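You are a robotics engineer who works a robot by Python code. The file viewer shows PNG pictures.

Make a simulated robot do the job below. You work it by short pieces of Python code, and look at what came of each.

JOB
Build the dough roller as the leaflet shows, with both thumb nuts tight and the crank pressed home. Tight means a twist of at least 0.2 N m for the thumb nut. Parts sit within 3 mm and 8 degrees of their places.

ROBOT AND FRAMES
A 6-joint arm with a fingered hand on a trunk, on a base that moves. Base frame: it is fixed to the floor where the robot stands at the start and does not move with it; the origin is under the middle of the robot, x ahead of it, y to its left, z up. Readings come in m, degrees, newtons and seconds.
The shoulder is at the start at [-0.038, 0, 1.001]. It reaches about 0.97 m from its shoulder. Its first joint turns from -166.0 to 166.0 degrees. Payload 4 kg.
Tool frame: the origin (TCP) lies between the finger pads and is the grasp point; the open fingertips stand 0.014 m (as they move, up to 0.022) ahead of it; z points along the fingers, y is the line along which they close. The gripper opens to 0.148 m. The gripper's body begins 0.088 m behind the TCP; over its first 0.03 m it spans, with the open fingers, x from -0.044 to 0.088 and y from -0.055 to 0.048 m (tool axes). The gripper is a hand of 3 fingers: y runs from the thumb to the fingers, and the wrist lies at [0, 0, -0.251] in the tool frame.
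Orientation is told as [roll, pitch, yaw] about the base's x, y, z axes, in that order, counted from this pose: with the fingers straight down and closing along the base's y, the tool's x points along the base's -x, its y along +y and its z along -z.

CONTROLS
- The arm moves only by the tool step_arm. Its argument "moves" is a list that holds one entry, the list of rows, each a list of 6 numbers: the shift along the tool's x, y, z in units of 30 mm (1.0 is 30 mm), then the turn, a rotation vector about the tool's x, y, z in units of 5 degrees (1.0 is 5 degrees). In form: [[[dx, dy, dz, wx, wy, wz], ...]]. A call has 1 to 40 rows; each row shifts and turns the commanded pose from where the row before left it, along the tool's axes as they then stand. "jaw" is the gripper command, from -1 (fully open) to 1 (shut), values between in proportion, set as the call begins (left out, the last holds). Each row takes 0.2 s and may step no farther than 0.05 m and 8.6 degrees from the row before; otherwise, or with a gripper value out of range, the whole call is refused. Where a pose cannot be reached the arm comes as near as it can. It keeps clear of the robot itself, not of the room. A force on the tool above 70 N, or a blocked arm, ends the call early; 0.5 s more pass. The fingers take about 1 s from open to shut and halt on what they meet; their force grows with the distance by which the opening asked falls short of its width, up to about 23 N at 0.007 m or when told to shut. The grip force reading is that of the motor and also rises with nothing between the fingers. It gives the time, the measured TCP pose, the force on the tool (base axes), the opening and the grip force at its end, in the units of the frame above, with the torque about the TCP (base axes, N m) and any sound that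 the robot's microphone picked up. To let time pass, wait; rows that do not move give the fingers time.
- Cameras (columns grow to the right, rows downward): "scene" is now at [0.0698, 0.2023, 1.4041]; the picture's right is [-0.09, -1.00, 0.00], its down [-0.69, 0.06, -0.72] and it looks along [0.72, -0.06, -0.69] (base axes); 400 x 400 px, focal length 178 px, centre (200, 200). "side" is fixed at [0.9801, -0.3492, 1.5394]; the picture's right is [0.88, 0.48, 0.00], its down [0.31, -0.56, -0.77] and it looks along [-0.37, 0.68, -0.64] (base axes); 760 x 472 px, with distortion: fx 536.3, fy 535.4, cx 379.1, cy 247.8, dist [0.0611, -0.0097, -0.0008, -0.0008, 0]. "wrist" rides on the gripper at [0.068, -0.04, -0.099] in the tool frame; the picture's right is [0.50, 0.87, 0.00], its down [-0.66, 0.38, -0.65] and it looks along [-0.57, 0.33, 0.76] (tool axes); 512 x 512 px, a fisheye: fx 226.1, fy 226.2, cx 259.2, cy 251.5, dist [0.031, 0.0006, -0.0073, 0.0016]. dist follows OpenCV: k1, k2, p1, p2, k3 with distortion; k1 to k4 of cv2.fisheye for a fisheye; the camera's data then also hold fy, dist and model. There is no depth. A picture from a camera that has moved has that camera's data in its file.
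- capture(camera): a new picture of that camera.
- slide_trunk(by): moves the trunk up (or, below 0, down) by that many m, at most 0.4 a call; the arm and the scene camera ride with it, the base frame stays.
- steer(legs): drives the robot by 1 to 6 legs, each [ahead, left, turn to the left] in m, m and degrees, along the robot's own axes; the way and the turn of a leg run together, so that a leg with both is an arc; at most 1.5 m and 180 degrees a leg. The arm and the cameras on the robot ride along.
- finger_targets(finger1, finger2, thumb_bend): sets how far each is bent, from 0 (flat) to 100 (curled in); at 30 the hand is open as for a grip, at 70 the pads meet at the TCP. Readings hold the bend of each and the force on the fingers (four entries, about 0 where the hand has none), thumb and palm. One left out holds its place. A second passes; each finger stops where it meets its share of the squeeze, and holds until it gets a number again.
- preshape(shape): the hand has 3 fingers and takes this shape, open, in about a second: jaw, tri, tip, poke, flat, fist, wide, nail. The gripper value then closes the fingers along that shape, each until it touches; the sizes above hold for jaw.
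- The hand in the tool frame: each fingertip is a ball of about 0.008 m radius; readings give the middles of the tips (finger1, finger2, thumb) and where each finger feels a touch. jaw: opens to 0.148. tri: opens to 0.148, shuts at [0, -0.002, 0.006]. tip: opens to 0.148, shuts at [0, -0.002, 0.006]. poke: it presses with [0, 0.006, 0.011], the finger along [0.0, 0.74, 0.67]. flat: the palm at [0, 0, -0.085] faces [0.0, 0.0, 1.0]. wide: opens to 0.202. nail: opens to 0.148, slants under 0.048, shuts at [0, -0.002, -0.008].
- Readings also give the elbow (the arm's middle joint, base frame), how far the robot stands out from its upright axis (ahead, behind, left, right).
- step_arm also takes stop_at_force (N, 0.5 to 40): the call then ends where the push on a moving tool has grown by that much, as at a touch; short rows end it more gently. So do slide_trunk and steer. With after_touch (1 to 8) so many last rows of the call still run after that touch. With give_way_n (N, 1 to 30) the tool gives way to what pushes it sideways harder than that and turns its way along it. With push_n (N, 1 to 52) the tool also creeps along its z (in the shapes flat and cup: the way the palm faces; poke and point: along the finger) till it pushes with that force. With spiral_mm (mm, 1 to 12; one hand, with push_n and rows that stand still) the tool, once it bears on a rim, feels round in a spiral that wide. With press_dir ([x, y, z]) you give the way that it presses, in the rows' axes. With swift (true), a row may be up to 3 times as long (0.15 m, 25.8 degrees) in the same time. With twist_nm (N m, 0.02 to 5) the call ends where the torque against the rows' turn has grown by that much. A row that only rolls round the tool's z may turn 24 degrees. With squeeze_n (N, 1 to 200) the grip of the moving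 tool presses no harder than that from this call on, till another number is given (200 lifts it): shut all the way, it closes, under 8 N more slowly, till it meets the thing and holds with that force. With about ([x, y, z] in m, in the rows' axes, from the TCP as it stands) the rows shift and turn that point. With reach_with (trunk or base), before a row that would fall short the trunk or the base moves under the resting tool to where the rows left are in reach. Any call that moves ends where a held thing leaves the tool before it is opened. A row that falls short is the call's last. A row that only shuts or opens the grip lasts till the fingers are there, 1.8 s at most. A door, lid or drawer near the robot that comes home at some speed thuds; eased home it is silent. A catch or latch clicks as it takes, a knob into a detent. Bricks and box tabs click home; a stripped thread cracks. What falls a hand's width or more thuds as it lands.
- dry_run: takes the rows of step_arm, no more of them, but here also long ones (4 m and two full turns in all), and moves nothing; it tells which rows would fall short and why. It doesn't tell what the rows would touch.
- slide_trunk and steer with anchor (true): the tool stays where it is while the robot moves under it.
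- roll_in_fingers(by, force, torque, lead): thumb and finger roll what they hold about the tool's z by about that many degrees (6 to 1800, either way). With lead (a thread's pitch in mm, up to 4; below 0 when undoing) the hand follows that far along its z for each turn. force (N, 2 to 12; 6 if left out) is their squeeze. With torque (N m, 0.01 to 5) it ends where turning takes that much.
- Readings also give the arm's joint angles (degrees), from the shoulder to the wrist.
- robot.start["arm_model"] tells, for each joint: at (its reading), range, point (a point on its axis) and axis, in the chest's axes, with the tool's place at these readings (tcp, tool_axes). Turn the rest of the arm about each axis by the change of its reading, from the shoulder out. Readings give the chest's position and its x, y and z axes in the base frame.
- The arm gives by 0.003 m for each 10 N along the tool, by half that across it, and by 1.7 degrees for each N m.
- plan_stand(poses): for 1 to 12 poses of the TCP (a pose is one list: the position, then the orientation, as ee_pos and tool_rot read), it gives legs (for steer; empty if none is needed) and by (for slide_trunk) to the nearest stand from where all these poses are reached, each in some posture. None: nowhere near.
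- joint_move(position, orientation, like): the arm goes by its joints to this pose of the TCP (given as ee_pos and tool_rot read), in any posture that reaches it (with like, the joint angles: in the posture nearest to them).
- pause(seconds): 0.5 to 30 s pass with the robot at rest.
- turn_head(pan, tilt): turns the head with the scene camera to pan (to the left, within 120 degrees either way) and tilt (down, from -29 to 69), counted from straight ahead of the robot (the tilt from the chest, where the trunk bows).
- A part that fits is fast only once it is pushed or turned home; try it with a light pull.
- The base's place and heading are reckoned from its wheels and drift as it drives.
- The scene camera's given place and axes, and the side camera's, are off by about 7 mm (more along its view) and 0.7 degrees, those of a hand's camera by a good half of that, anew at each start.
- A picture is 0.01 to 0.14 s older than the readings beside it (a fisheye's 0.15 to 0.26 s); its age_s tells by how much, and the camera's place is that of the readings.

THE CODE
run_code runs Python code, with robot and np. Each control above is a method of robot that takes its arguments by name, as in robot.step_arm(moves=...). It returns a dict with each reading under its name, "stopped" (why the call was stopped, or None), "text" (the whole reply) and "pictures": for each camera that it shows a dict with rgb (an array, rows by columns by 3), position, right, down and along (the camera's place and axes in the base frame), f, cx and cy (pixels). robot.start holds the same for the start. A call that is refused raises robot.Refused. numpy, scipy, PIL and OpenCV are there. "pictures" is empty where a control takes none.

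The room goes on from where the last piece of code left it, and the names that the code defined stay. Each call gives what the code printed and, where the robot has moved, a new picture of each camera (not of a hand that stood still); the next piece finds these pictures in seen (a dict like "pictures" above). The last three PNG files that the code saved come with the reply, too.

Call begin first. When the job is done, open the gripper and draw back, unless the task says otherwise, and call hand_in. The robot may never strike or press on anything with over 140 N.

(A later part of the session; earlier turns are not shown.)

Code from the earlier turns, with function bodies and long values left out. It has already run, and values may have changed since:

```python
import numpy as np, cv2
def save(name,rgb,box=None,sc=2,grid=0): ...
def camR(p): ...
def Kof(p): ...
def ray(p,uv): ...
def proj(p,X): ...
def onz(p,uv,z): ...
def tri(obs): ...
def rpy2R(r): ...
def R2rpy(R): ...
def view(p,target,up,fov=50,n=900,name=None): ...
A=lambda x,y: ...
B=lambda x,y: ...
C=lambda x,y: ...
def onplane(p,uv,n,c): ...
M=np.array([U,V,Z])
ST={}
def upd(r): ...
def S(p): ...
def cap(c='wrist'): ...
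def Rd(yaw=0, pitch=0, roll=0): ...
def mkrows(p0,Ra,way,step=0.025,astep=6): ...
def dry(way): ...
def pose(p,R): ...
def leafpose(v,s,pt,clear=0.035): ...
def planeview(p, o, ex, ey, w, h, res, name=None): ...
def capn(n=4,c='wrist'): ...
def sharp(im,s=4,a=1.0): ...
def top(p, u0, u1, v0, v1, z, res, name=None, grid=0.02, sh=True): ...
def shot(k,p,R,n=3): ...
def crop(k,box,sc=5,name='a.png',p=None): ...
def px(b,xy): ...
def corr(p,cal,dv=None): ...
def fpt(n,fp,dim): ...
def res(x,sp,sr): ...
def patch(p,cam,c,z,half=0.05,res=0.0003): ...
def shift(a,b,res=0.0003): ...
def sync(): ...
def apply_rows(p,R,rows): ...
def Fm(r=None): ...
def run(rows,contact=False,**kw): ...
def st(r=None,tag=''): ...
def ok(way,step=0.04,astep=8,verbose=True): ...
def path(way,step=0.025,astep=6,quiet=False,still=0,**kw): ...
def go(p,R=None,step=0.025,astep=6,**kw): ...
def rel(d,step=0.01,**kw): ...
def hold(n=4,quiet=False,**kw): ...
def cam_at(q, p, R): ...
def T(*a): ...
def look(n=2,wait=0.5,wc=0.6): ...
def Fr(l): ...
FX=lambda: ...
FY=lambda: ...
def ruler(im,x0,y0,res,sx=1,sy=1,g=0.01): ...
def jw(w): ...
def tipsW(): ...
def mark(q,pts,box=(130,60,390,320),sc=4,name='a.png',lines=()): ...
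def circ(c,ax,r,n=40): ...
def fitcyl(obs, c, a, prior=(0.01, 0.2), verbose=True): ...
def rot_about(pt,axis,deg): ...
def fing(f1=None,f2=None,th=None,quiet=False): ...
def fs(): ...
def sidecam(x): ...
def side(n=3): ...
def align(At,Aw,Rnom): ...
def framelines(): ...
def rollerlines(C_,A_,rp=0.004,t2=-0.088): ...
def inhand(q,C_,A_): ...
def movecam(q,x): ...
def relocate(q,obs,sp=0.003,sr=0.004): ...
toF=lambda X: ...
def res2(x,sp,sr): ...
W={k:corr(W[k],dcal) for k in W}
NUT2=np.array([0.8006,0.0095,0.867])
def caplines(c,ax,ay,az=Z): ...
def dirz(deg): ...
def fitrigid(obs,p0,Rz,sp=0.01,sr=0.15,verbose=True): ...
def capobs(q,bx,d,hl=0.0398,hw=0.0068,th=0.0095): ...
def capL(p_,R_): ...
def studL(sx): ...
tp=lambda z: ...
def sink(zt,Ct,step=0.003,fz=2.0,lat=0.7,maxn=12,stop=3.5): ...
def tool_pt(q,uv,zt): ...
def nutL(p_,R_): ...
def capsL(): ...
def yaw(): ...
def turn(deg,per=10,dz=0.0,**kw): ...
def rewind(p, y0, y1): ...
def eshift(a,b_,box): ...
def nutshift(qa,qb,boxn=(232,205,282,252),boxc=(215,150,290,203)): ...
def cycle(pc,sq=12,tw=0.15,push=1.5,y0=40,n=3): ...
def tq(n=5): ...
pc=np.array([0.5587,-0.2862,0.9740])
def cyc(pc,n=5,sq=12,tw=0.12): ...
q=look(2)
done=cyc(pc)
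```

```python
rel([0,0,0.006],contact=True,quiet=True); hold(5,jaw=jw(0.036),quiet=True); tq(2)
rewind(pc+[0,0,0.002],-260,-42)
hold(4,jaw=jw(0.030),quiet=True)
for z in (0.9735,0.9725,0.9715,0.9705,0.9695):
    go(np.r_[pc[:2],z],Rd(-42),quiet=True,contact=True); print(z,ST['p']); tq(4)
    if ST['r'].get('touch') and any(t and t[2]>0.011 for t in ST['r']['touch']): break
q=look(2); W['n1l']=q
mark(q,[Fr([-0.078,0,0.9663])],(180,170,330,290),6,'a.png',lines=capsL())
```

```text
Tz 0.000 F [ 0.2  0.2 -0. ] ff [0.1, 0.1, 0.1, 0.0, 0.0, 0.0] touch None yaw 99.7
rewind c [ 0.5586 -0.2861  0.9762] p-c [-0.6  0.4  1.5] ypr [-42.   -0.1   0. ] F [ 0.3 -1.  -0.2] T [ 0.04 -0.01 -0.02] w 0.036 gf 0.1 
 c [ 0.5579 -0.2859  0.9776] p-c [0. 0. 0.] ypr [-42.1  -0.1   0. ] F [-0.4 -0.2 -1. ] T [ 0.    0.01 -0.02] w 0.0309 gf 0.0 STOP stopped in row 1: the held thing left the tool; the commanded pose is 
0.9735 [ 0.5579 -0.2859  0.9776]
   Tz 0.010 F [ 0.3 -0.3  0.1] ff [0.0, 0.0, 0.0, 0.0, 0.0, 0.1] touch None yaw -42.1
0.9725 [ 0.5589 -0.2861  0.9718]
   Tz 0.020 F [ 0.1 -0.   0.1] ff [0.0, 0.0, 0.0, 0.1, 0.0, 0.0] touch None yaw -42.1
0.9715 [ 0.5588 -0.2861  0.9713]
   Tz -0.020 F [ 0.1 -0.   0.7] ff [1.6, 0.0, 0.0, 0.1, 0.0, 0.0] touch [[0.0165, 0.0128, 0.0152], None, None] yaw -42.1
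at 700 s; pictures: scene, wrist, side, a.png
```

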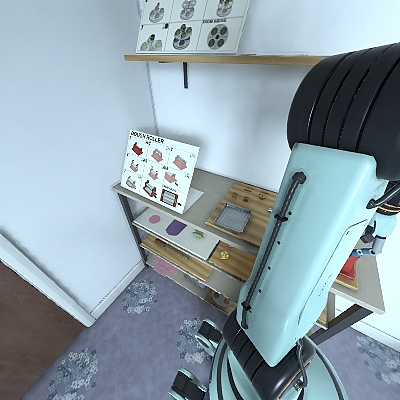

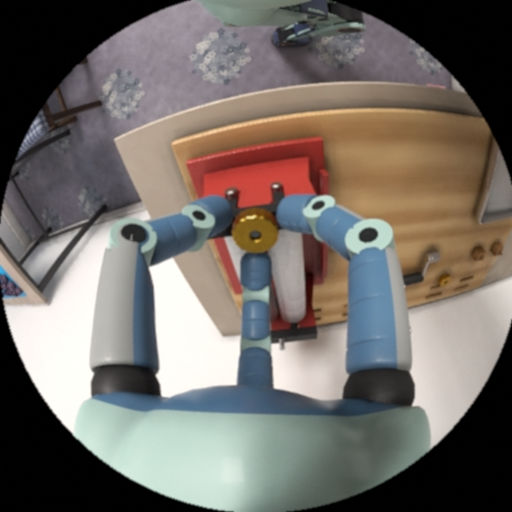

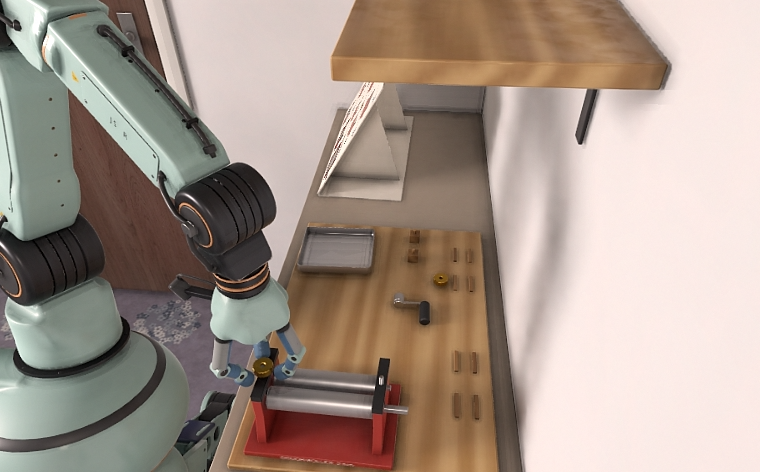

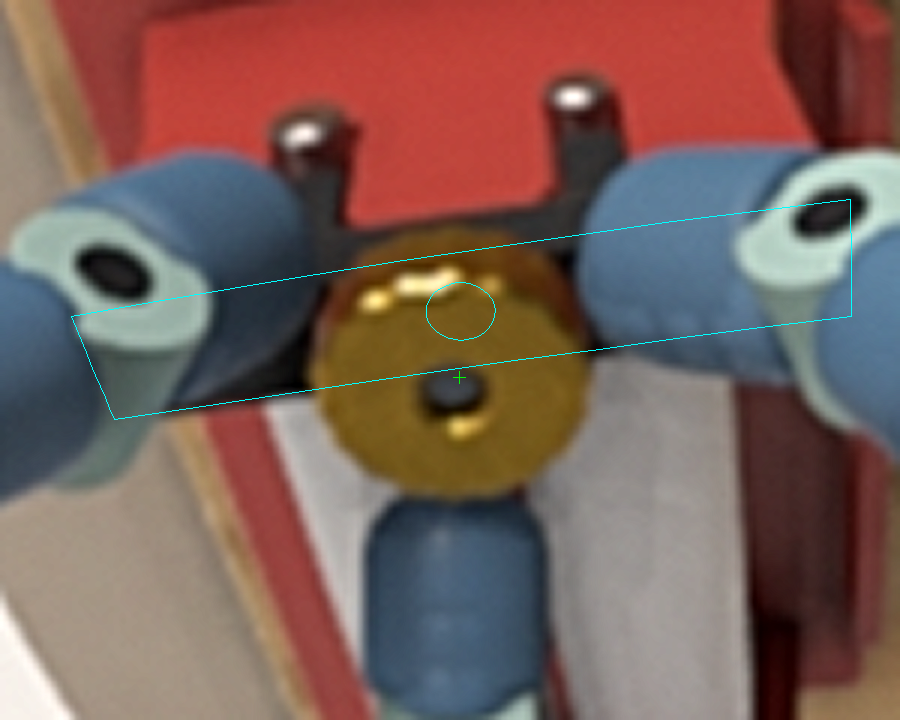

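```python
pcl=np.array([0.5583,-0.2862,0.9722])
go(pcl+[0,0,0.002],Rd(-42),quiet=True,contact=True)
go(pcl+[0,0,0.002],Rd(-20),quiet=True,contact=True)
go(pcl,Rd(-20),quiet=True,contact=True); tq(3)
hold(5,jaw=jw(0.024),quiet=True,squeeze_n=12); tq(2); hold(6,jaw=jw(0.010),quiet=True,squeeze_n=18); fs(); tq(4)
for i in range(5):
    r=turn(4,per=2); t=tq(5)
    if t>0.27 or abs(Fm()[2])>3: break
q=look(2); W['n1m']=q
mark(q,[Fr([-0.078,0,0.9663])],(180,170,330,290),6,'a.png',lines=capsL())
```

```text
Tz 0.030 F [-0.2 -0.  -0.3] ff [0.1, 0.0, 0.0, 0.1, 0.1, 0.0] touch None yaw -20.2
   Tz -0.010 F [-0.2 -0.3  0.2] ff [5.3, 4.7, 0.1, 0.0, 5.9, 0.0] touch [[0.0107, 0.0064, 0.0039], [-0.0105, 0.0073, 0.0045], [-0.0011, -0.0135, 0.0054]] yaw -20.2
   bend [66.0, 66.0, 63.0] ff [13.2, 12.9, 0.1, 0.0, 13.7, 0.0] tips [[15.2, 9.7, 4.5], [-14.5, 7.5, 3.3], [1.1, -18.2, 3.6]] F [-0.5 -0.3  0.2]
   Tz -0.080 F [-0.3 -0.   0. ] ff [13.2, 12.8, 0.0, 0.0, 14.0, 0.1] touch [[0.0108, 0.0067, 0.0034], [-0.0101, 0.0063, 0.0041], [-0.0009, -0.0146, 0.0036]] yaw -20.3
turn c [ 0.5583 -0.2862  0.9722] p-c [ 1.5 -0.3 -0.6] ypr [-24.   -0.    0.1] F [ 1.1 -0.5 -0.2] T [-0.01 -0.01 -0.01] w 0.0277 gf 12.5 
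    {'touch': [[0.0127, 0.0049, 0.0036], [-0.0096, 0.0063, 0.0035], [-0.0001, -0.0131, 0.0048]]}
   Tz 0.010 F [ 0.4  0.1 -0. ] ff [9.2, 8.3, 0.1, 0.1, 9.6, 0.0] touch [[0.012, 0.0051, 0.0037], [-0.0104, 0.0056, 0.0038], [0.0005, -0.0131, 0.0048]] yaw -24.0
turn c [ 0.5583 -0.2862  0.9722] p-c [ 1.  -0.2 -0.4] ypr [-28.   -0.    0.1] F [ 3.4 -0.7 -1.2] T [-0.02 -0.07  0.09] w 0.0271 gf 18.0 
    {'touch': [[0.0109, 0.0052, 0.004], [-0.01, 0.0067, 0.0045], [-0.0005, -0.0136, 0.0032]]}
   Tz 0.130 F [ 0.5 -0.4 -0.6] ff [12.9, 11.9, 0.0, 0.1, 13.2, 0.0] touch [[0.0116, 0.0054, 0.0034], [-0.0097, 0.0071, 0.0034], [0.0003, -0.013, 0.0042]] yaw -28.0
turn c [ 0.5583 -0.2862  0.9722] p-c [ 1.1 -0.2 -0.5] ypr [-31.7   0.   -0. ] F [-0.3 -2.4 -0.1] T [-0.04 -0.06  0.16] w 0.0272 gf 17.8 
    {'touch': [[0.0111, 0.0049, 0.0033], [-0.0101, 0.0069, 0.0035], [-0.0003, -0.0136, 0.0039]]}
   Tz 0.170 F [ 0.7 -2.3  0.1] ff [13.0, 13.3, 0.1, 0.1, 15.1, 0.1] touch [[0.0113, 0.0052, 0.0042], [-0.0091, 0.006, 0.0045], [0.0009, -0.0131, 0.0041]] yaw -31.6
turn c [ 0.5583 -0.2862  0.9722] p-c [ 1.1 -0.2 -0.5] ypr [-35.8  -0.   -0.1] F [-0.3 -0.4 -0.4] T [-0.03 -0.04  0.23] w 0.0272 gf 18.0 
    {'touch': [[0.0112, 0.0049, 0.0046], [-0.0106, 0.0054, 0.0046], [0.0004, -0.0136, 0.0041]]}
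   Tz 0.290 F [-0.7 -0.2 -0. ] ff [14.5, 13.9, 0.0, 0.1, 14.8, 0.0] touch [[0.0101, 0.006, 0.0039], [-0.0113, 0.0062, 0.0033], [0.002, -0.0134, 0.0046]] yaw -35.8
at 716 s; pictures: scene, wrist, side, a.png
```

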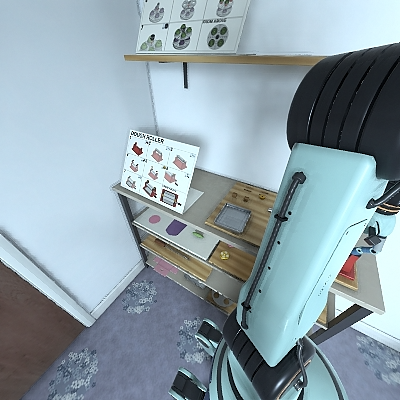

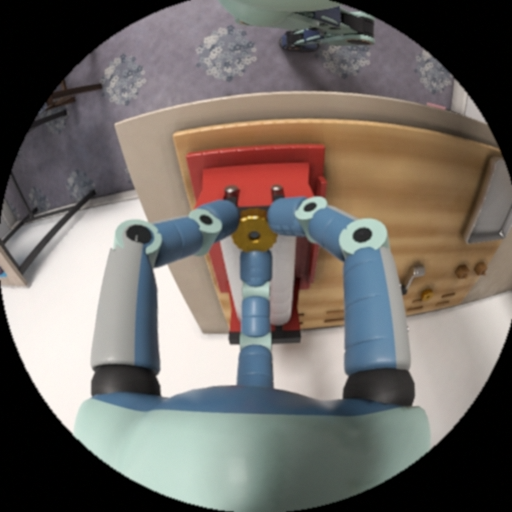

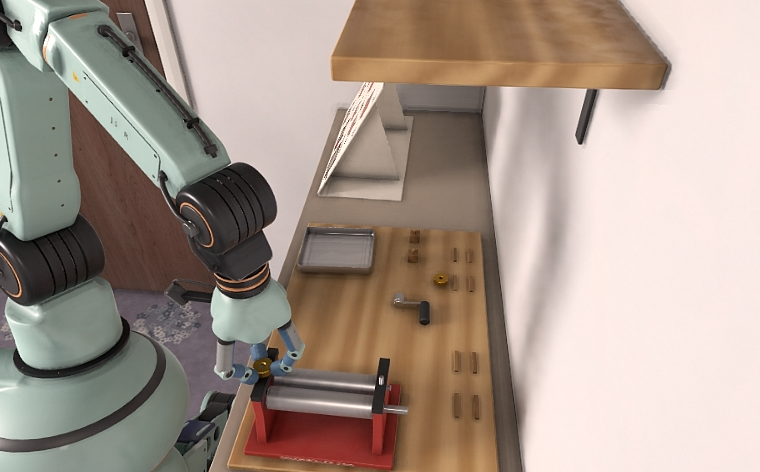

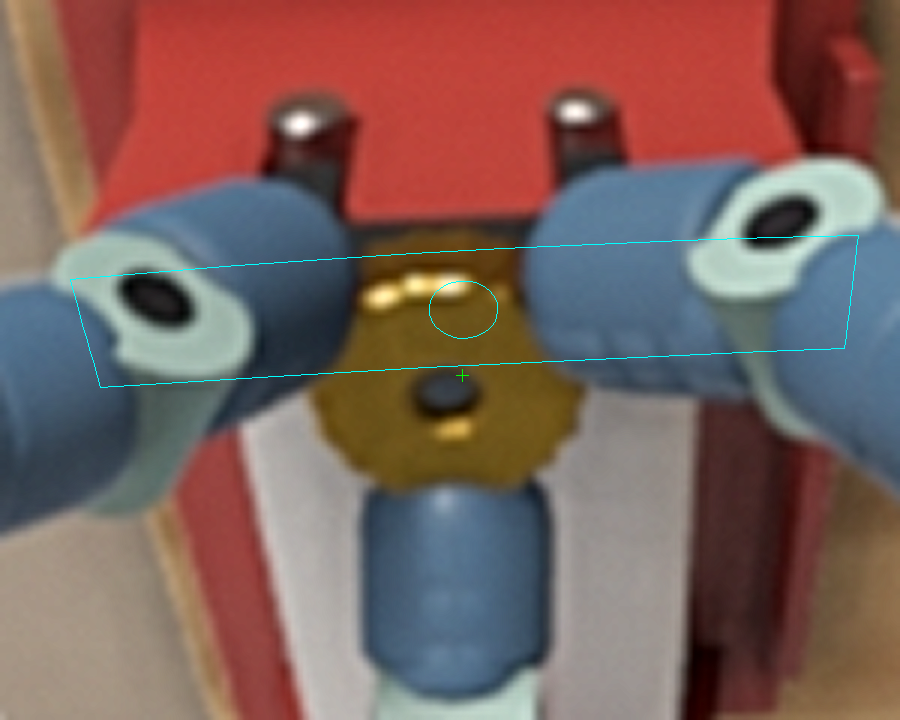

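```python
def tavg(n=8):
    T=[]
    for i in range(n):
        r=hold(2,quiet=True); T.append((M@np.array(r['ft_torque']))[2])
    print('   Tz mean %.3f'%np.mean(T),np.round(T,2),'F',np.round(Fm(),1),r['finger forces'],r.get('touch'),'yaw %.1f'%yaw(), r.get('sound','')); return np.mean(T)
t=tavg()
for i in range(4):
    if t>0.295: break
    r=turn(2.5,per=2.5); t=tavg(6)
    if abs(Fm()[2])>3: break
print(ST['r']['text'])
```

```text
Tz mean 0.256 [0.29 0.29 0.29 0.24 0.26 0.22 0.23 0.23] F [-0.3 -0.6 -0.5] [14.2, 13.7, 0.1, 0.1, 13.8, 0.0] [[0.0102, 0.0073, 0.0038], [-0.0103, 0.0048, 0.0043], [0.001, -0.0124, 0.0034]] yaw -35.8 
turn c [ 0.5583 -0.2862  0.9722] p-c [ 1.4  1.1 -1.4] ypr [-38.   -0.1   0.1] F [-0.5  0.3  0. ] T [ 0.03 -0.05  0.25] w 0.0271 gf 17.9 
    {'touch': [[0.011, 0.007, 0.0039], [-0.0103, 0.0059, 0.0035], [0.0013, -0.0135, 0.0038]]}
   Tz mean 0.265 [0.26 0.26 0.24 0.24 0.3  0.29] F [ 0.  -0.1 -0.2] [15.1, 13.9, 0.0, 0.0, 14.1, 0.0] [[0.0109, 0.0075, 0.0036], [-0.011, 0.0061, 0.0037], [0.0012, -0.013, 0.0043]] yaw -38.0 
turn c [ 0.5583 -0.2862  0.9722] p-c [ 1.4  0.9 -1.4] ypr [-40.7  -0.1   0.2] F [-0.8 -0.9 -0.8] T [-0.02  0.01  0.25] w 0.0271 gf 17.9 
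    {'touch': [[0.0107, 0.006, 0.004], [-0.0109, 0.0058, 0.0044], [0.0013, -0.0135, 0.0042]]}
   Tz mean 0.268 [0.24 0.27 0.31 0.25 0.26 0.28] F [-0.7  0.2  0.3] [15.2, 14.5, 0.0, 0.0, 13.7, 0.0] [[0.011, 0.0074, 0.0035], [-0.0102, 0.0059, 0.0036], [0.001, -0.0131, 0.004]] yaw -40.5 
turn c [ 0.5583 -0.2862  0.9722] p-c [ 1.3  1.1 -1.3] ypr [-43.    0.1  -0. ] F [-1.2  1.1  0.1] T [-0.01 -0.01  0.32] w 0.027 gf 18.1 
    {'touch': [[0.0117, 0.0062, 0.0041], [-0.0114, 0.0056, 0.0037], [0.0015, -0.0131, 0.0042]]}
   Tz mean 0.287 [0.31 0.31 0.28 0.26 0.28 0.28] F [-0.6 -0.  -0.5] [15.1, 14.8, 0.1, 0.0, 14.0, 0.0] [[0.0104, 0.0071, 0.0033], [-0.0122, 0.0059, 0.004], [0.0008, -0.012, 0.0041]] yaw -43.0 
turn c [ 0.5583 -0.2862  0.9722] p-c [ 1.   0.9 -1.3] ypr [-45.5  -0.1   0.1] F [1.  1.1 0.5] T [ 0.   -0.02  0.25] w 0.0271 gf 17.7 
    {'touch': [[0.0113, 0.0071, 0.0039], [-0.0109, 0.0061, 0.0042], [0.0011, -0.0131, 0.0037]]}
   Tz mean 0.282 [0.27 0.3  0.29 0.29 0.28 0.26] F [1.1 1.2 0.3] [15.3, 15.9, 0.1, 0.0, 13.4, 0.0] [[0.0105, 0.0064, 0.0035], [-0.0113, 0.0057, 0.0041], [0.0015, -0.0132, 0.0031]] yaw -45.5 
clock: 733.7
ee_pos: [0.6258, -0.0426, 0.9709]
tool_rot: [0.1, 0.0, -22.2]
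force: [0.8, 1.6, 0.7]
mean force: [0.51, 1.54, 0.26]
ft_torque: [0.03, 0.04, 0.26]
gripper_width: 0.0267
gripper_force: 18.3
shape: tip
bend: [66.0, 66.0, 63.0]
finger forces: [15.3, 15.9, 0.1, 0.0, 13.4, 0.0]
fingertips: [[0.0146, 0.0089, 0.0037], [-0.0149, 0.0091, 0.004], [0.0003, -0.0184, 0.004]]
touch: [[0.0105, 0.0064, 0.0035], [-0.0113, 0.0057, 0.0041], [0.0015, -0.0132, 0.0031]]
joint angles: [118.6, 11.4, 0.0, 114.8, 11.6, 59.8, -79.4]
elbow: [0.3125, 0.0154, 1.3664]
joints allow a turn about the tool's z of: [250.0, -90.0]
trunk travel left (down, up): [-0.15, 0.167]
robot x, y, heading: [0.2148, -0.0071, 113.3]
stands out: [0.26, 0.316, 0.35, 0.424]
chest position: [0.2421, -0.0678, 1.0084]
chest axes: [[-0.3877, 0.9007, -0.1961], [-0.9185, -0.3954, 0.0002], [-0.0773, 0.1802, 0.9806]]
head pan, tilt: [-60.0, 40.0]
at 734 s; pictures: scene, wrist, side
```

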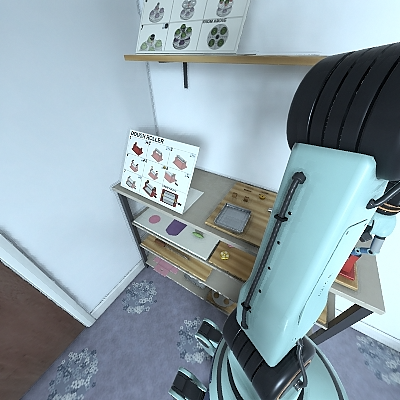

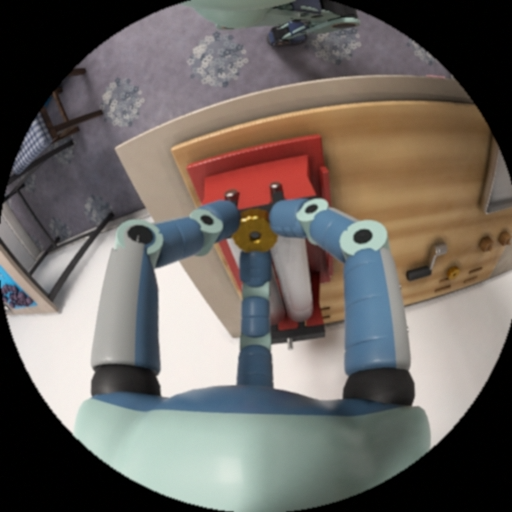

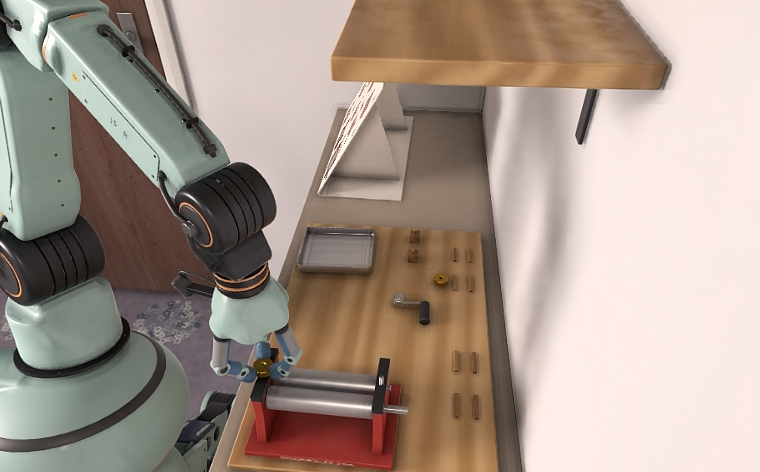

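```python
for i in range(2):
    r=turn(4,per=2); t=tavg(6)
    if t>0.305 or abs(Fm()[2])>3: break
hold(6,jaw=jw(0.042),quiet=True); tq(2)
rel([0,0,0.04],contact=True,quiet=True)
if ST['r']['stopped']: go(np.r_[pcl[:2],1.012],None,contact=True)
q=look(2); W['n1n']=q
mark(q,[],(150,110,370,330),4,'a.png',lines=capsL()+framelines())
s=side(3)
mark(s,[],(230,330,420,472),5,'b.png',lines=capsL()+framelines())
```

```text
turn c [ 0.5583 -0.2862  0.9722] p-c [-0.2 -0.3 -1.2] ypr [-49.4   0.   -0. ] F [0.2 0.  0.2] T [0.03 0.01 0.31] w 0.0267 gf 17.8 
    {'touch': [[0.0106, 0.0065, 0.0038], [-0.0114, 0.0062, 0.0031], [0.001, -0.0125, 0.0048]]}
   Tz mean 0.312 [0.31 0.32 0.3  0.32 0.35 0.27] F [-0.6  0.2 -0.5] [15.3, 15.1, 0.0, 0.0, 13.8, 0.1] [[0.0107, 0.0076, 0.0043], [-0.0115, 0.0064, 0.004], [0.0008, -0.0126, 0.0049]] yaw -49.4 
   Tz -0.020 F [ 0.1 -0.  -0.3] ff [0.1, 0.0, 0.1, 0.1, 0.0, 0.0] touch None yaw -50.1
at 742 s; pictures: scene, wrist, side, a.png, b.png
```

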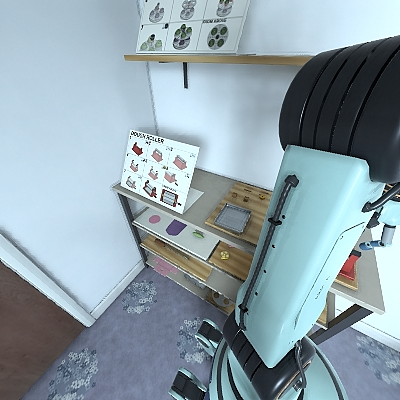

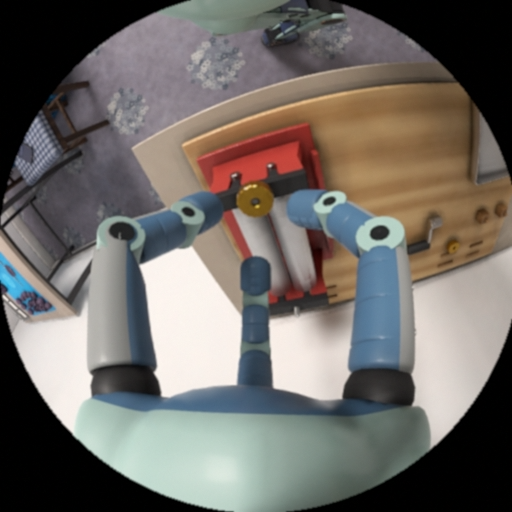

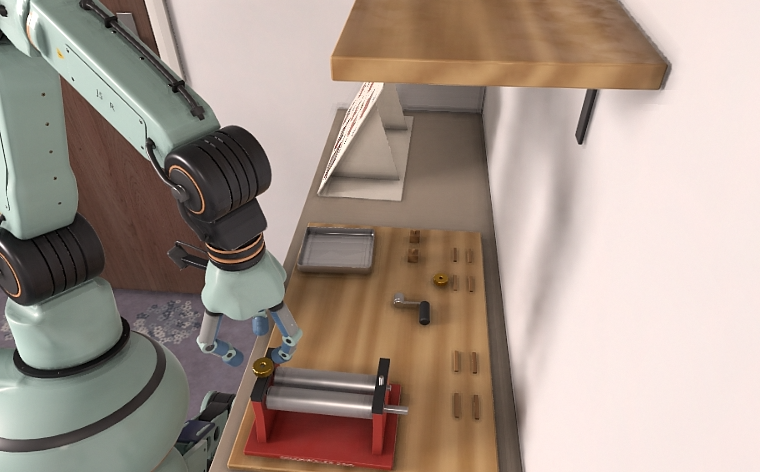

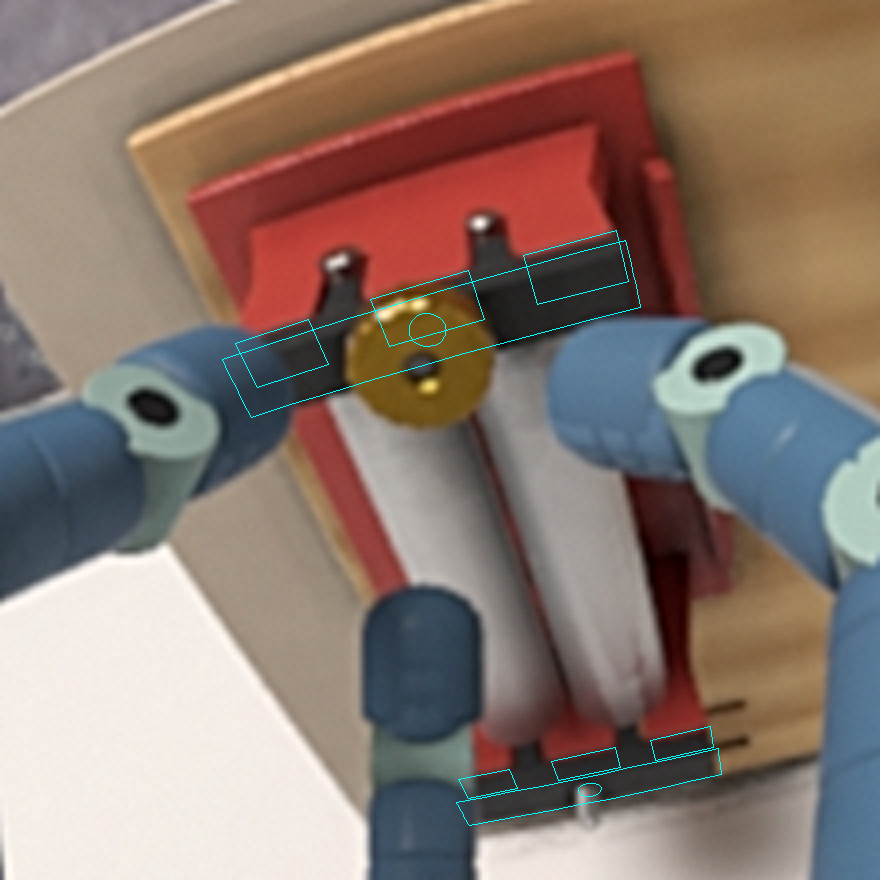

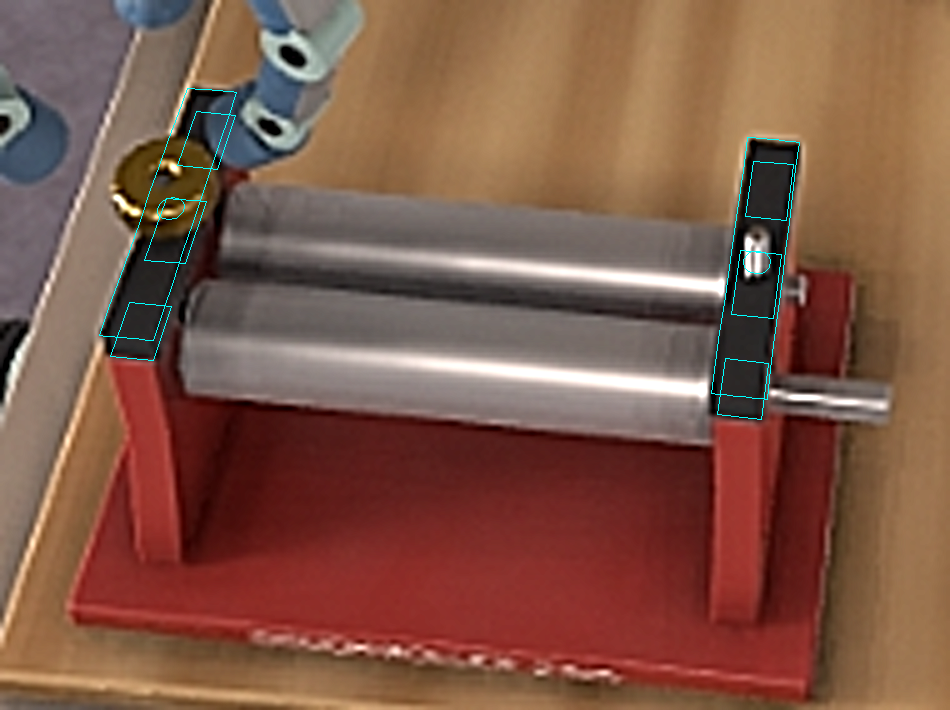

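```python
print(NUT2, [k for k in W])
E=[]
for p,R in [([0.60,-0.2,1.01],Rd(-60)),([0.68,-0.12,0.99],Rd(-60)),([0.75,-0.05,0.96],Rd(-60)),([0.8006,0.0095,0.915],Rd(-60))]:
    path([(np.array(p),R)]); hold(2,quiet=True); E.append(ST['p']-ST['cp'])
print(np.round(np.array(E)*1000,1))
q=look(2); W['n2a']=q
mark(q,[[0.8006,0.0095,0.867]],(180,130,330,290),6,'a.png',lines=[circ(np.array([0.8006,0.0095,0.867]),[0,0,1],0.013)])
top(q,0.70,0.88,-0.12,0.08,0.862,0.00025,'b.png')
```

```text
[0.8006 0.0095 0.867 ] ['A', 'B', 'C', 'D', 'E', 'F', 'G', 'T', 'H', 'I', 'J', 'K', 'L', 'M', 'N', 'O', 'P', 'Q', 'R', 'n1a', 'n1b', 'n1c', 'n1d', 'n1e', 'n1f', 'n1g', 'n1h', 'n1i', 'n1j', 'n1k', 'n1l', 'n1m', 'n1n']
 c [ 0.6012 -0.1996  1.009 ] p-c [ 1.2  0.4 -1. ] ypr [-60.2  -0.1   0.2] F [-0.4  0.9  0.4] T [0.01 0.03 0.  ] w 0.043 gf 0.1 
 c [ 0.6796 -0.1196  0.9896] p-c [-0.8  0.9 -0.9] ypr [-60.2   0.   -0. ] F [ 1.3  0.7 -0.1] T [ 0.01 -0.    0.02] w 0.043 gf 0.0 
 c [ 0.7506 -0.0502  0.9602] p-c [ 1.7 -0.5  0.6] ypr [-60.2   0.   -0. ] F [ 0.6 -0.6 -0.8] T [0.04 0.   0.02] w 0.043 gf 0.1 
 c [0.8004 0.0096 0.9149] p-c [-0.7  0.4 -0.3] ypr [-60.2   0.   -0. ] F [0.2 0.7 0.3] T [-0.03 -0.01 -0.01] w 0.0433 gf 0.1 
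[[ 1.2  0.7 -1.3]
 [-0.5  0.9 -1.2]
 [ 1.5 -0.8  0.8]
 [-0.7  0.1 -0.2]]
at 750 s; pictures: scene, wrist, side, a.png, b.png
```

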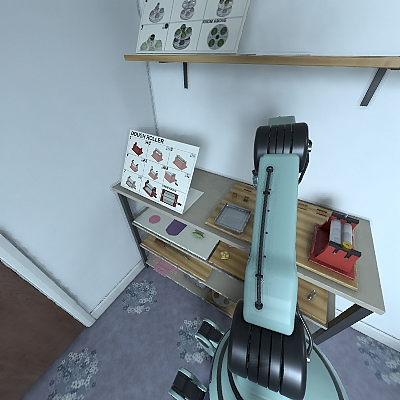

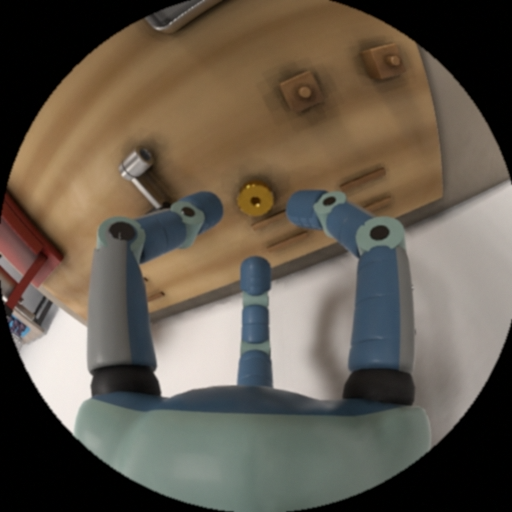

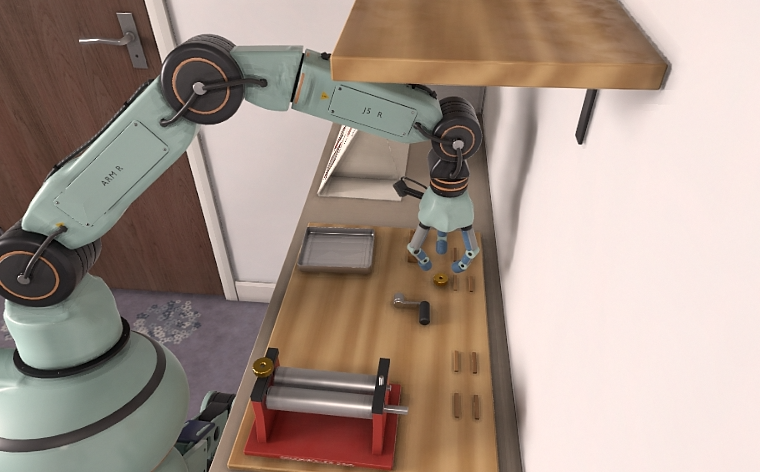

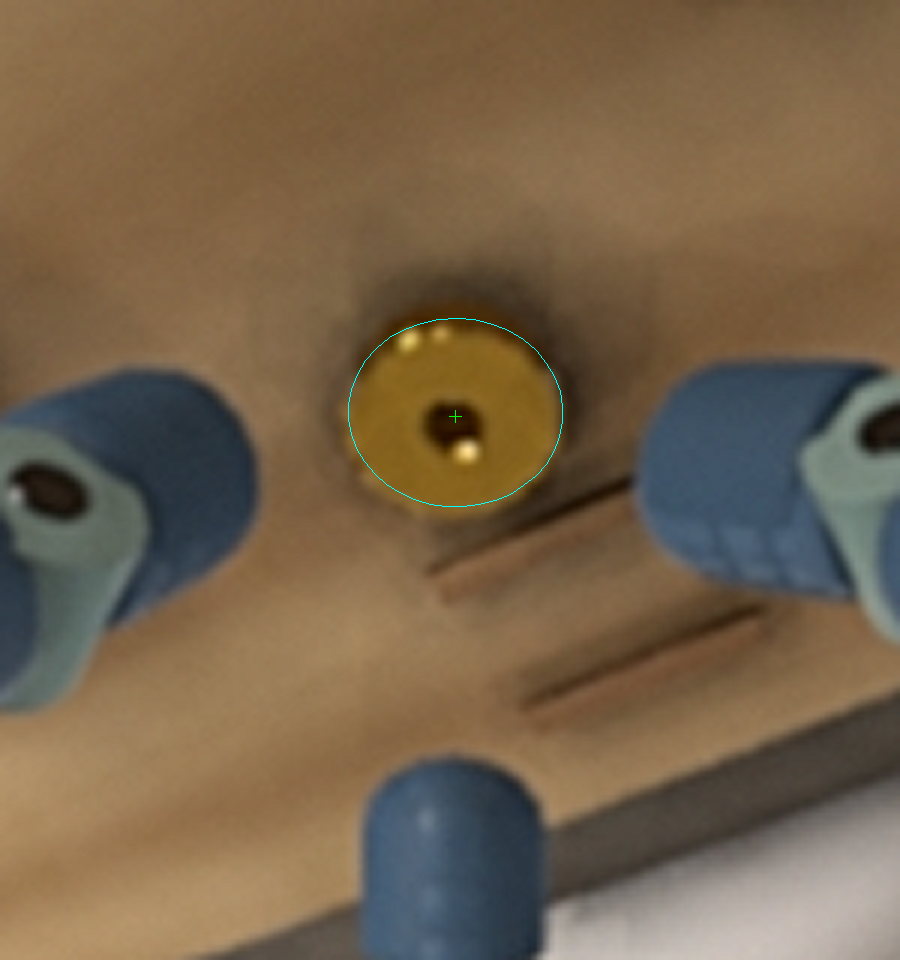

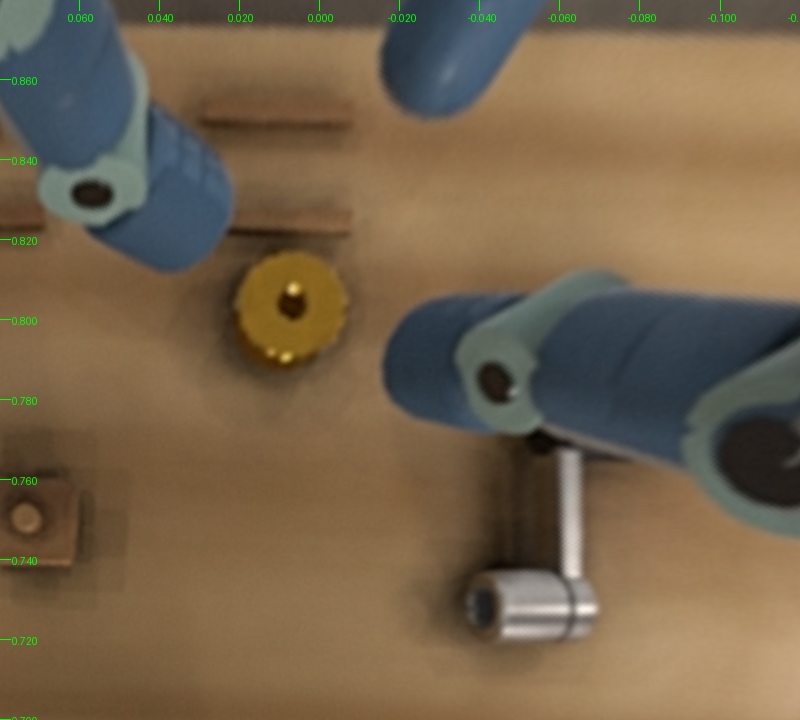

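```python
qa=W['n2a']; o=(180,130,6)
print('chock base',onz(qa,px(o,(428,572)),0.853),onz(qa,px(o,(632,480)),0.853))
print('nut',onz(qa,px(o,(453,424)),0.866))
path([(np.array([0.801,0.009,0.893]),Rd(-90))]); hold(4,jaw=jw(0.036),quiet=True)
q=look(2); W['n2b']=q
mark(q,[[0.801,0.009,0.866]],(180,130,330,290),6,'a.png',lines=[circ(np.array([0.801,0.009,0.866]),[0,0,1],0.013)])
```

```text
chock base [ 0.8266 -0.0106  0.853 ] [0.8274 0.0216 0.853 ]
nut [0.8018 0.0084 0.866 ]
 c [0.8006 0.0088 0.893 ] p-c [-1.9 -0.9  0.1] ypr [-90.1   0.   -0. ] F [-0.7  0.3 -0.4] T [-0.01 -0.01  0.01] w 0.0433 gf 0.1
at 753 s; pictures: scene, wrist, side, a.png
```

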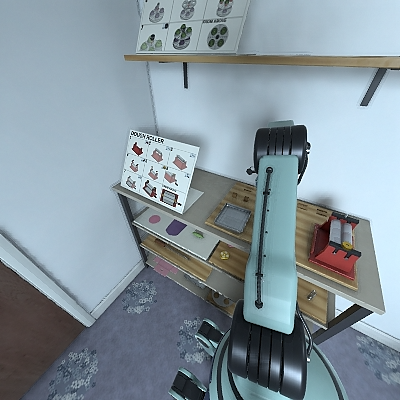

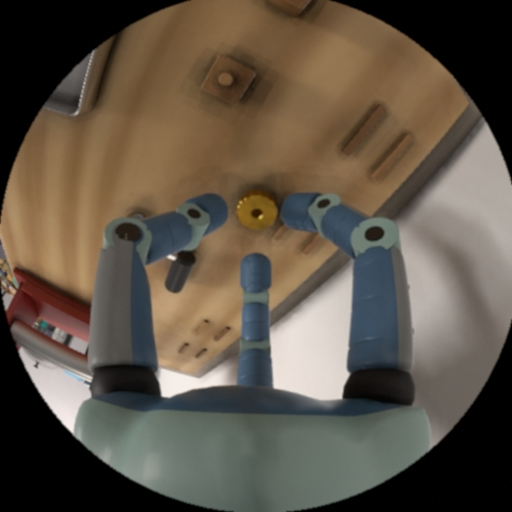

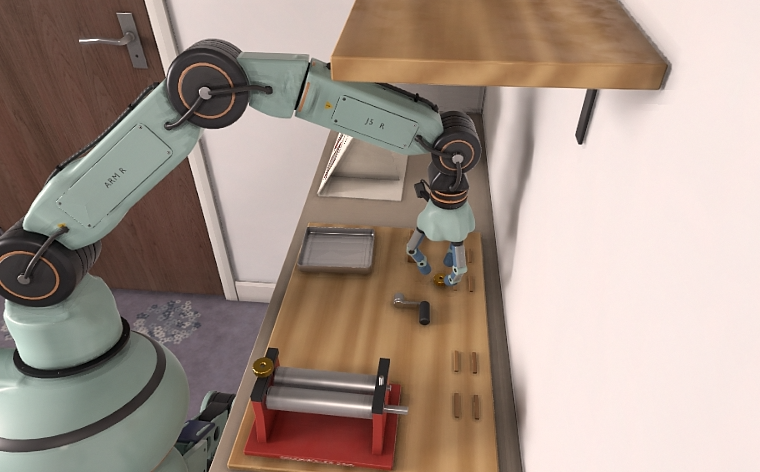

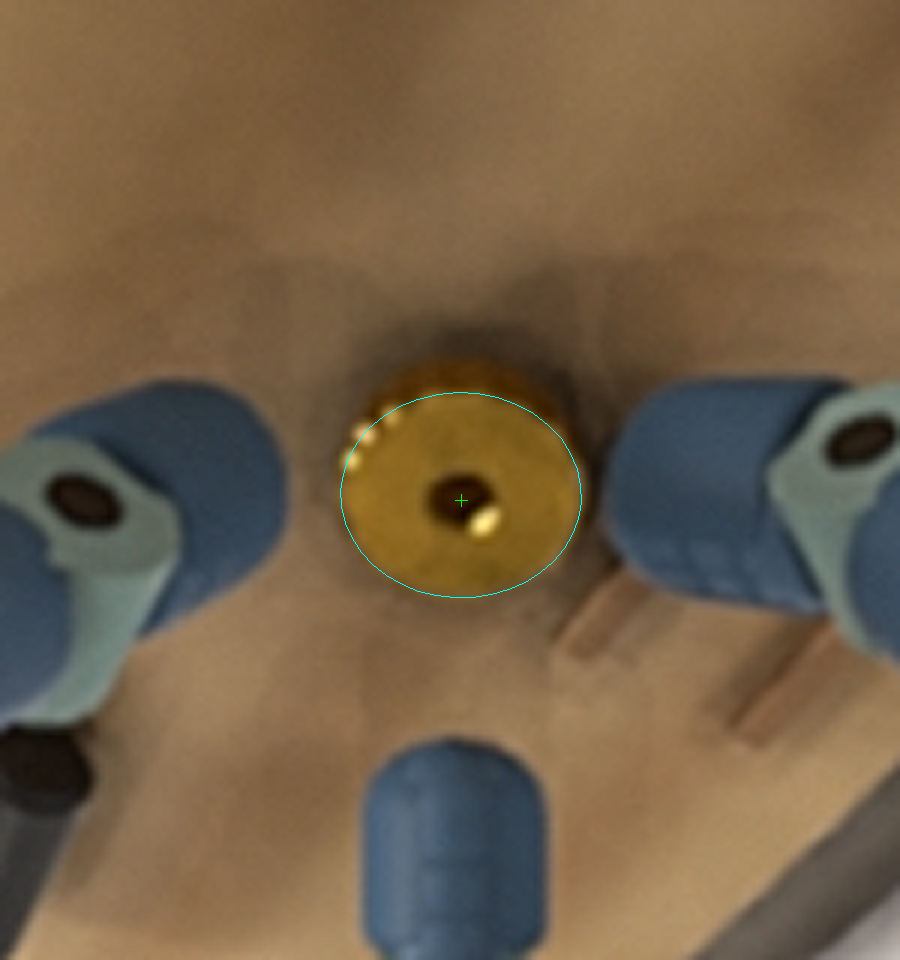

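```python
go(np.array([0.8012,0.0094,0.874]),Rd(-90),step=0.005,stop_at_force=3); tq(2)
cpb=ST['cp'].copy()
for z in (0.872,0.8705,0.8695,0.8685,0.8675):
    go(np.r_[cpb[:2],z],Rd(-90),quiet=True,contact=True); print(z,ST['p']); tq(3)
    if ST['r'].get('touch') and any(t for t in ST['r']['touch']): break
q=look(2); W['n2c']=q
mark(q,[[0.801,0.009,0.866]],(180,150,330,310),6,'a.png',lines=[circ(np.array([0.801,0.009,0.866]),[0,0,1],0.013)])
```

```text
c [0.8012 0.0092 0.8741] p-c [-0.2 -1.3  0.7] ypr [-89.9  -0.   -0.1] F [-0.2 -0.7  0.7] T [ 0.02 -0.01  0.  ] w 0.0365 gf 0.1 
   Tz 0.000 F [ 0.  -0.5 -0.4] ff [0.0, 0.0, 0.0, 0.0, 0.0, 0.0] touch None yaw -89.9
0.872 [0.8016 0.0084 0.8734]
   Tz -0.020 F [-0.2 -0.2 -0.2] ff [0.1, 0.0, 0.0, 0.1, 0.0, 0.0] touch None yaw -89.9
0.8705 [0.8001 0.0082 0.8705]
   Tz -0.040 F [ 0.2  0.1 -0.2] ff [0.0, 0.0, 0.0, 0.0, 0.1, 0.0] touch None yaw -89.9
0.8695 [0.8    0.0082 0.8706]
   Tz 0.010 F [-0.3  0.1 -0.2] ff [0.0, 0.0, 0.1, 0.1, 0.1, 0.0] touch None yaw -89.9
0.8685 [0.8007 0.0073 0.8693]
   Tz 0.040 F [0.1 0.1 0.1] ff [0.1, 0.0, 0.0, 0.0, 0.1, 0.0] touch None yaw -89.9
0.8675 [0.8017 0.006  0.8683]
   Tz -0.010 F [ 0.6 -0.2  2.8] ff [0.1, 2.2, 0.1, 0.0, 0.3, 0.0] touch [None, [-0.0222, 0.0114, 0.0154], [0.0008, -0.0284, 0.0152]] yaw -89.9
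at 761 s; pictures: scene, wrist, side, a.png
```

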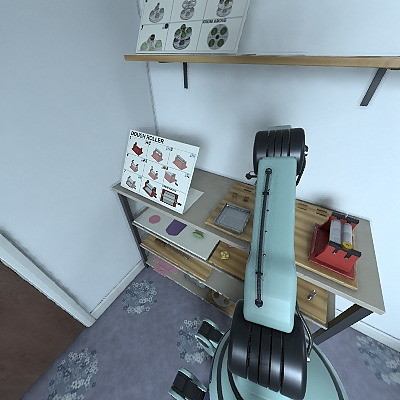

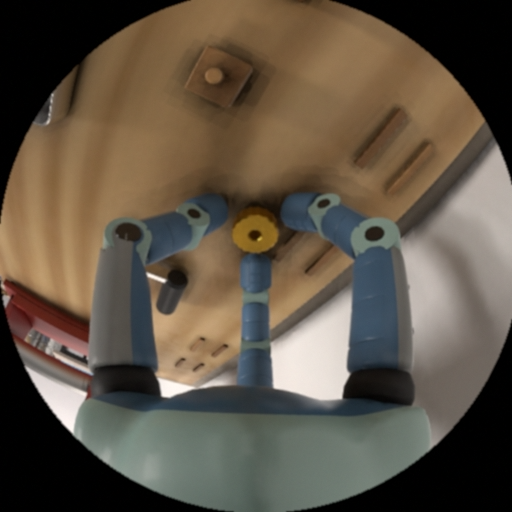

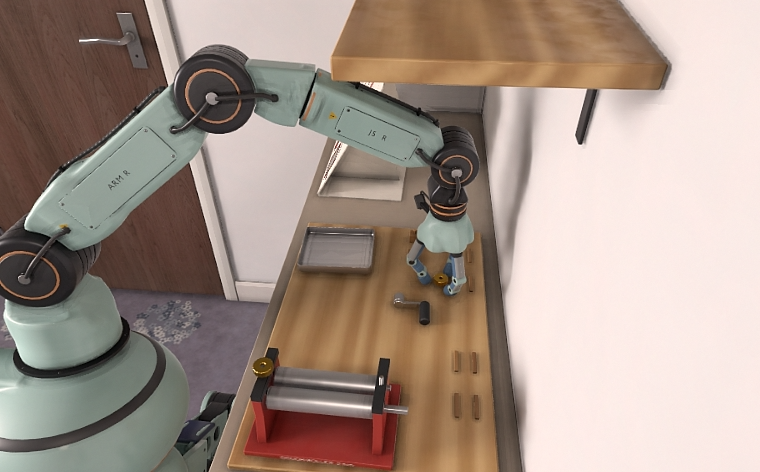

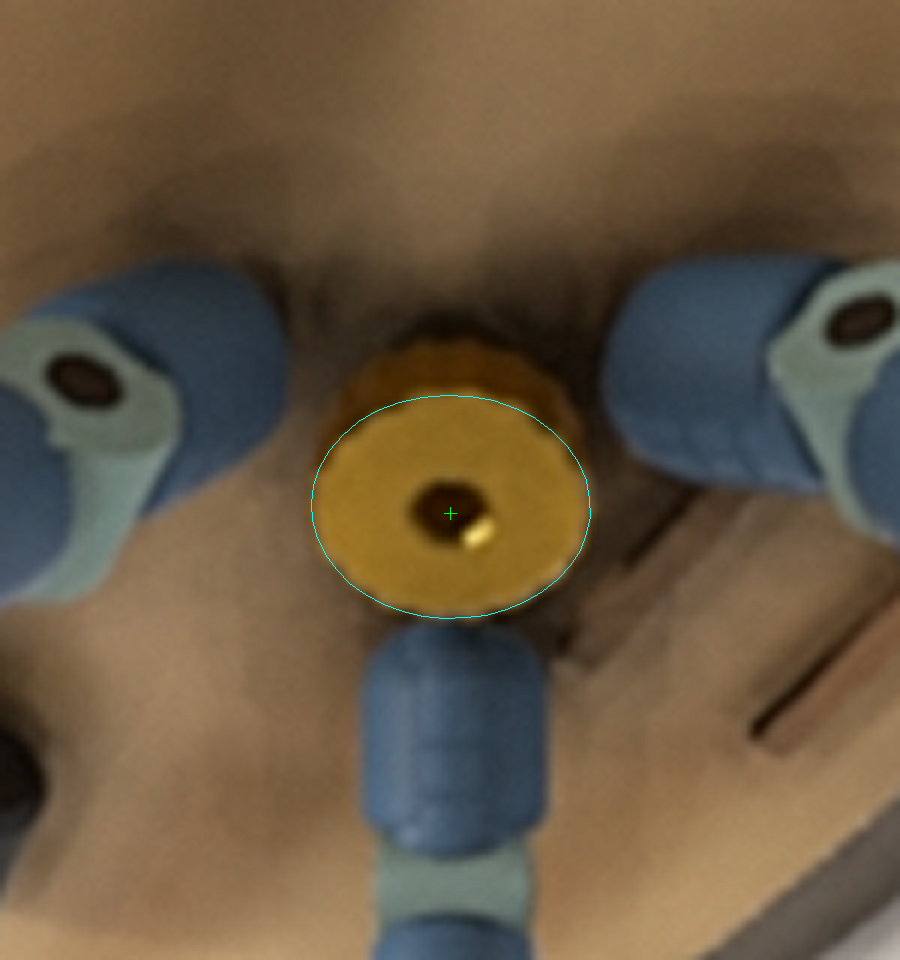

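```python
go(np.r_[cpb[:2],0.8688],Rd(-90),quiet=True,contact=True); tq(2)
for w in (0.031,0.027,0.022,0.016):
    hold(4,jaw=jw(w),quiet=True,squeeze_n=8)
fs(); tq(2)
rel([0,0,0.012],step=0.004,contact=True); rel([0,0,0.03],step=0.008,contact=True); fs()
q=look(2); W['n2d']=q
crop(None,(180,150,330,310),6,'a.png',q)
```

```text
Tz 0.040 F [ 0.  -0.3 -0.1] ff [0.0, 0.1, 0.0, 0.1, 0.2, 0.0] touch None yaw -89.9
   bend [65.0, 65.0, 63.0] ff [5.6, 5.5, 0.0, 0.0, 5.5, 0.1] tips [[16.3, 9.8, 4.8], [-15.3, 8.9, 3.7], [-0.2, -19.2, 5.1]] F [0.1 0.  0.2]
   Tz 0.000 F [-0.1 -0.4  0.1] ff [5.6, 5.6, 0.0, 0.1, 5.5, 0.0] touch [[0.0111, 0.0061, 0.0055], [-0.0111, 0.0063, 0.0032], [-0.0001, -0.0127, 0.0061]] yaw -89.9
 c [0.8012 0.0092 0.8808] p-c [ 0.1 -1.1  1.3] ypr [-89.9  -0.1  -0.1] F [-0.4  0.1 -0.9] T [ 0.01 -0.02  0.  ] w 0.0265 gf 8.0 
    {'touch': [[0.0116, 0.0056, 0.0052], [-0.0107, 0.0057, 0.0045], [-0.0006, -0.0129, 0.0051]]}
 c [0.8012 0.0092 0.9108] p-c [-0.9 -0.3  0.7] ypr [-89.9  -0.1  -0.1] F [ 0.2 -0.4 -0.6] T [-0.01  0.02  0.01] w 0.0265 gf 8.1 
    {'touch': [[0.0112, 0.0062, 0.0048], [-0.0109, 0.0062, 0.0039], [-0.0005, -0.0132, 0.0048]]}
   bend [65.0, 65.0, 63.0] ff [5.6, 5.5, 0.1, 0.1, 5.5, 0.0] tips [[16.3, 9.8, 4.8], [-15.3, 8.9, 3.7], [-0.2, -19.2, 5.1]] F [ 0.2 -0.4 -0.6]
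at 770 s; pictures: scene, wrist, side, a.png
```

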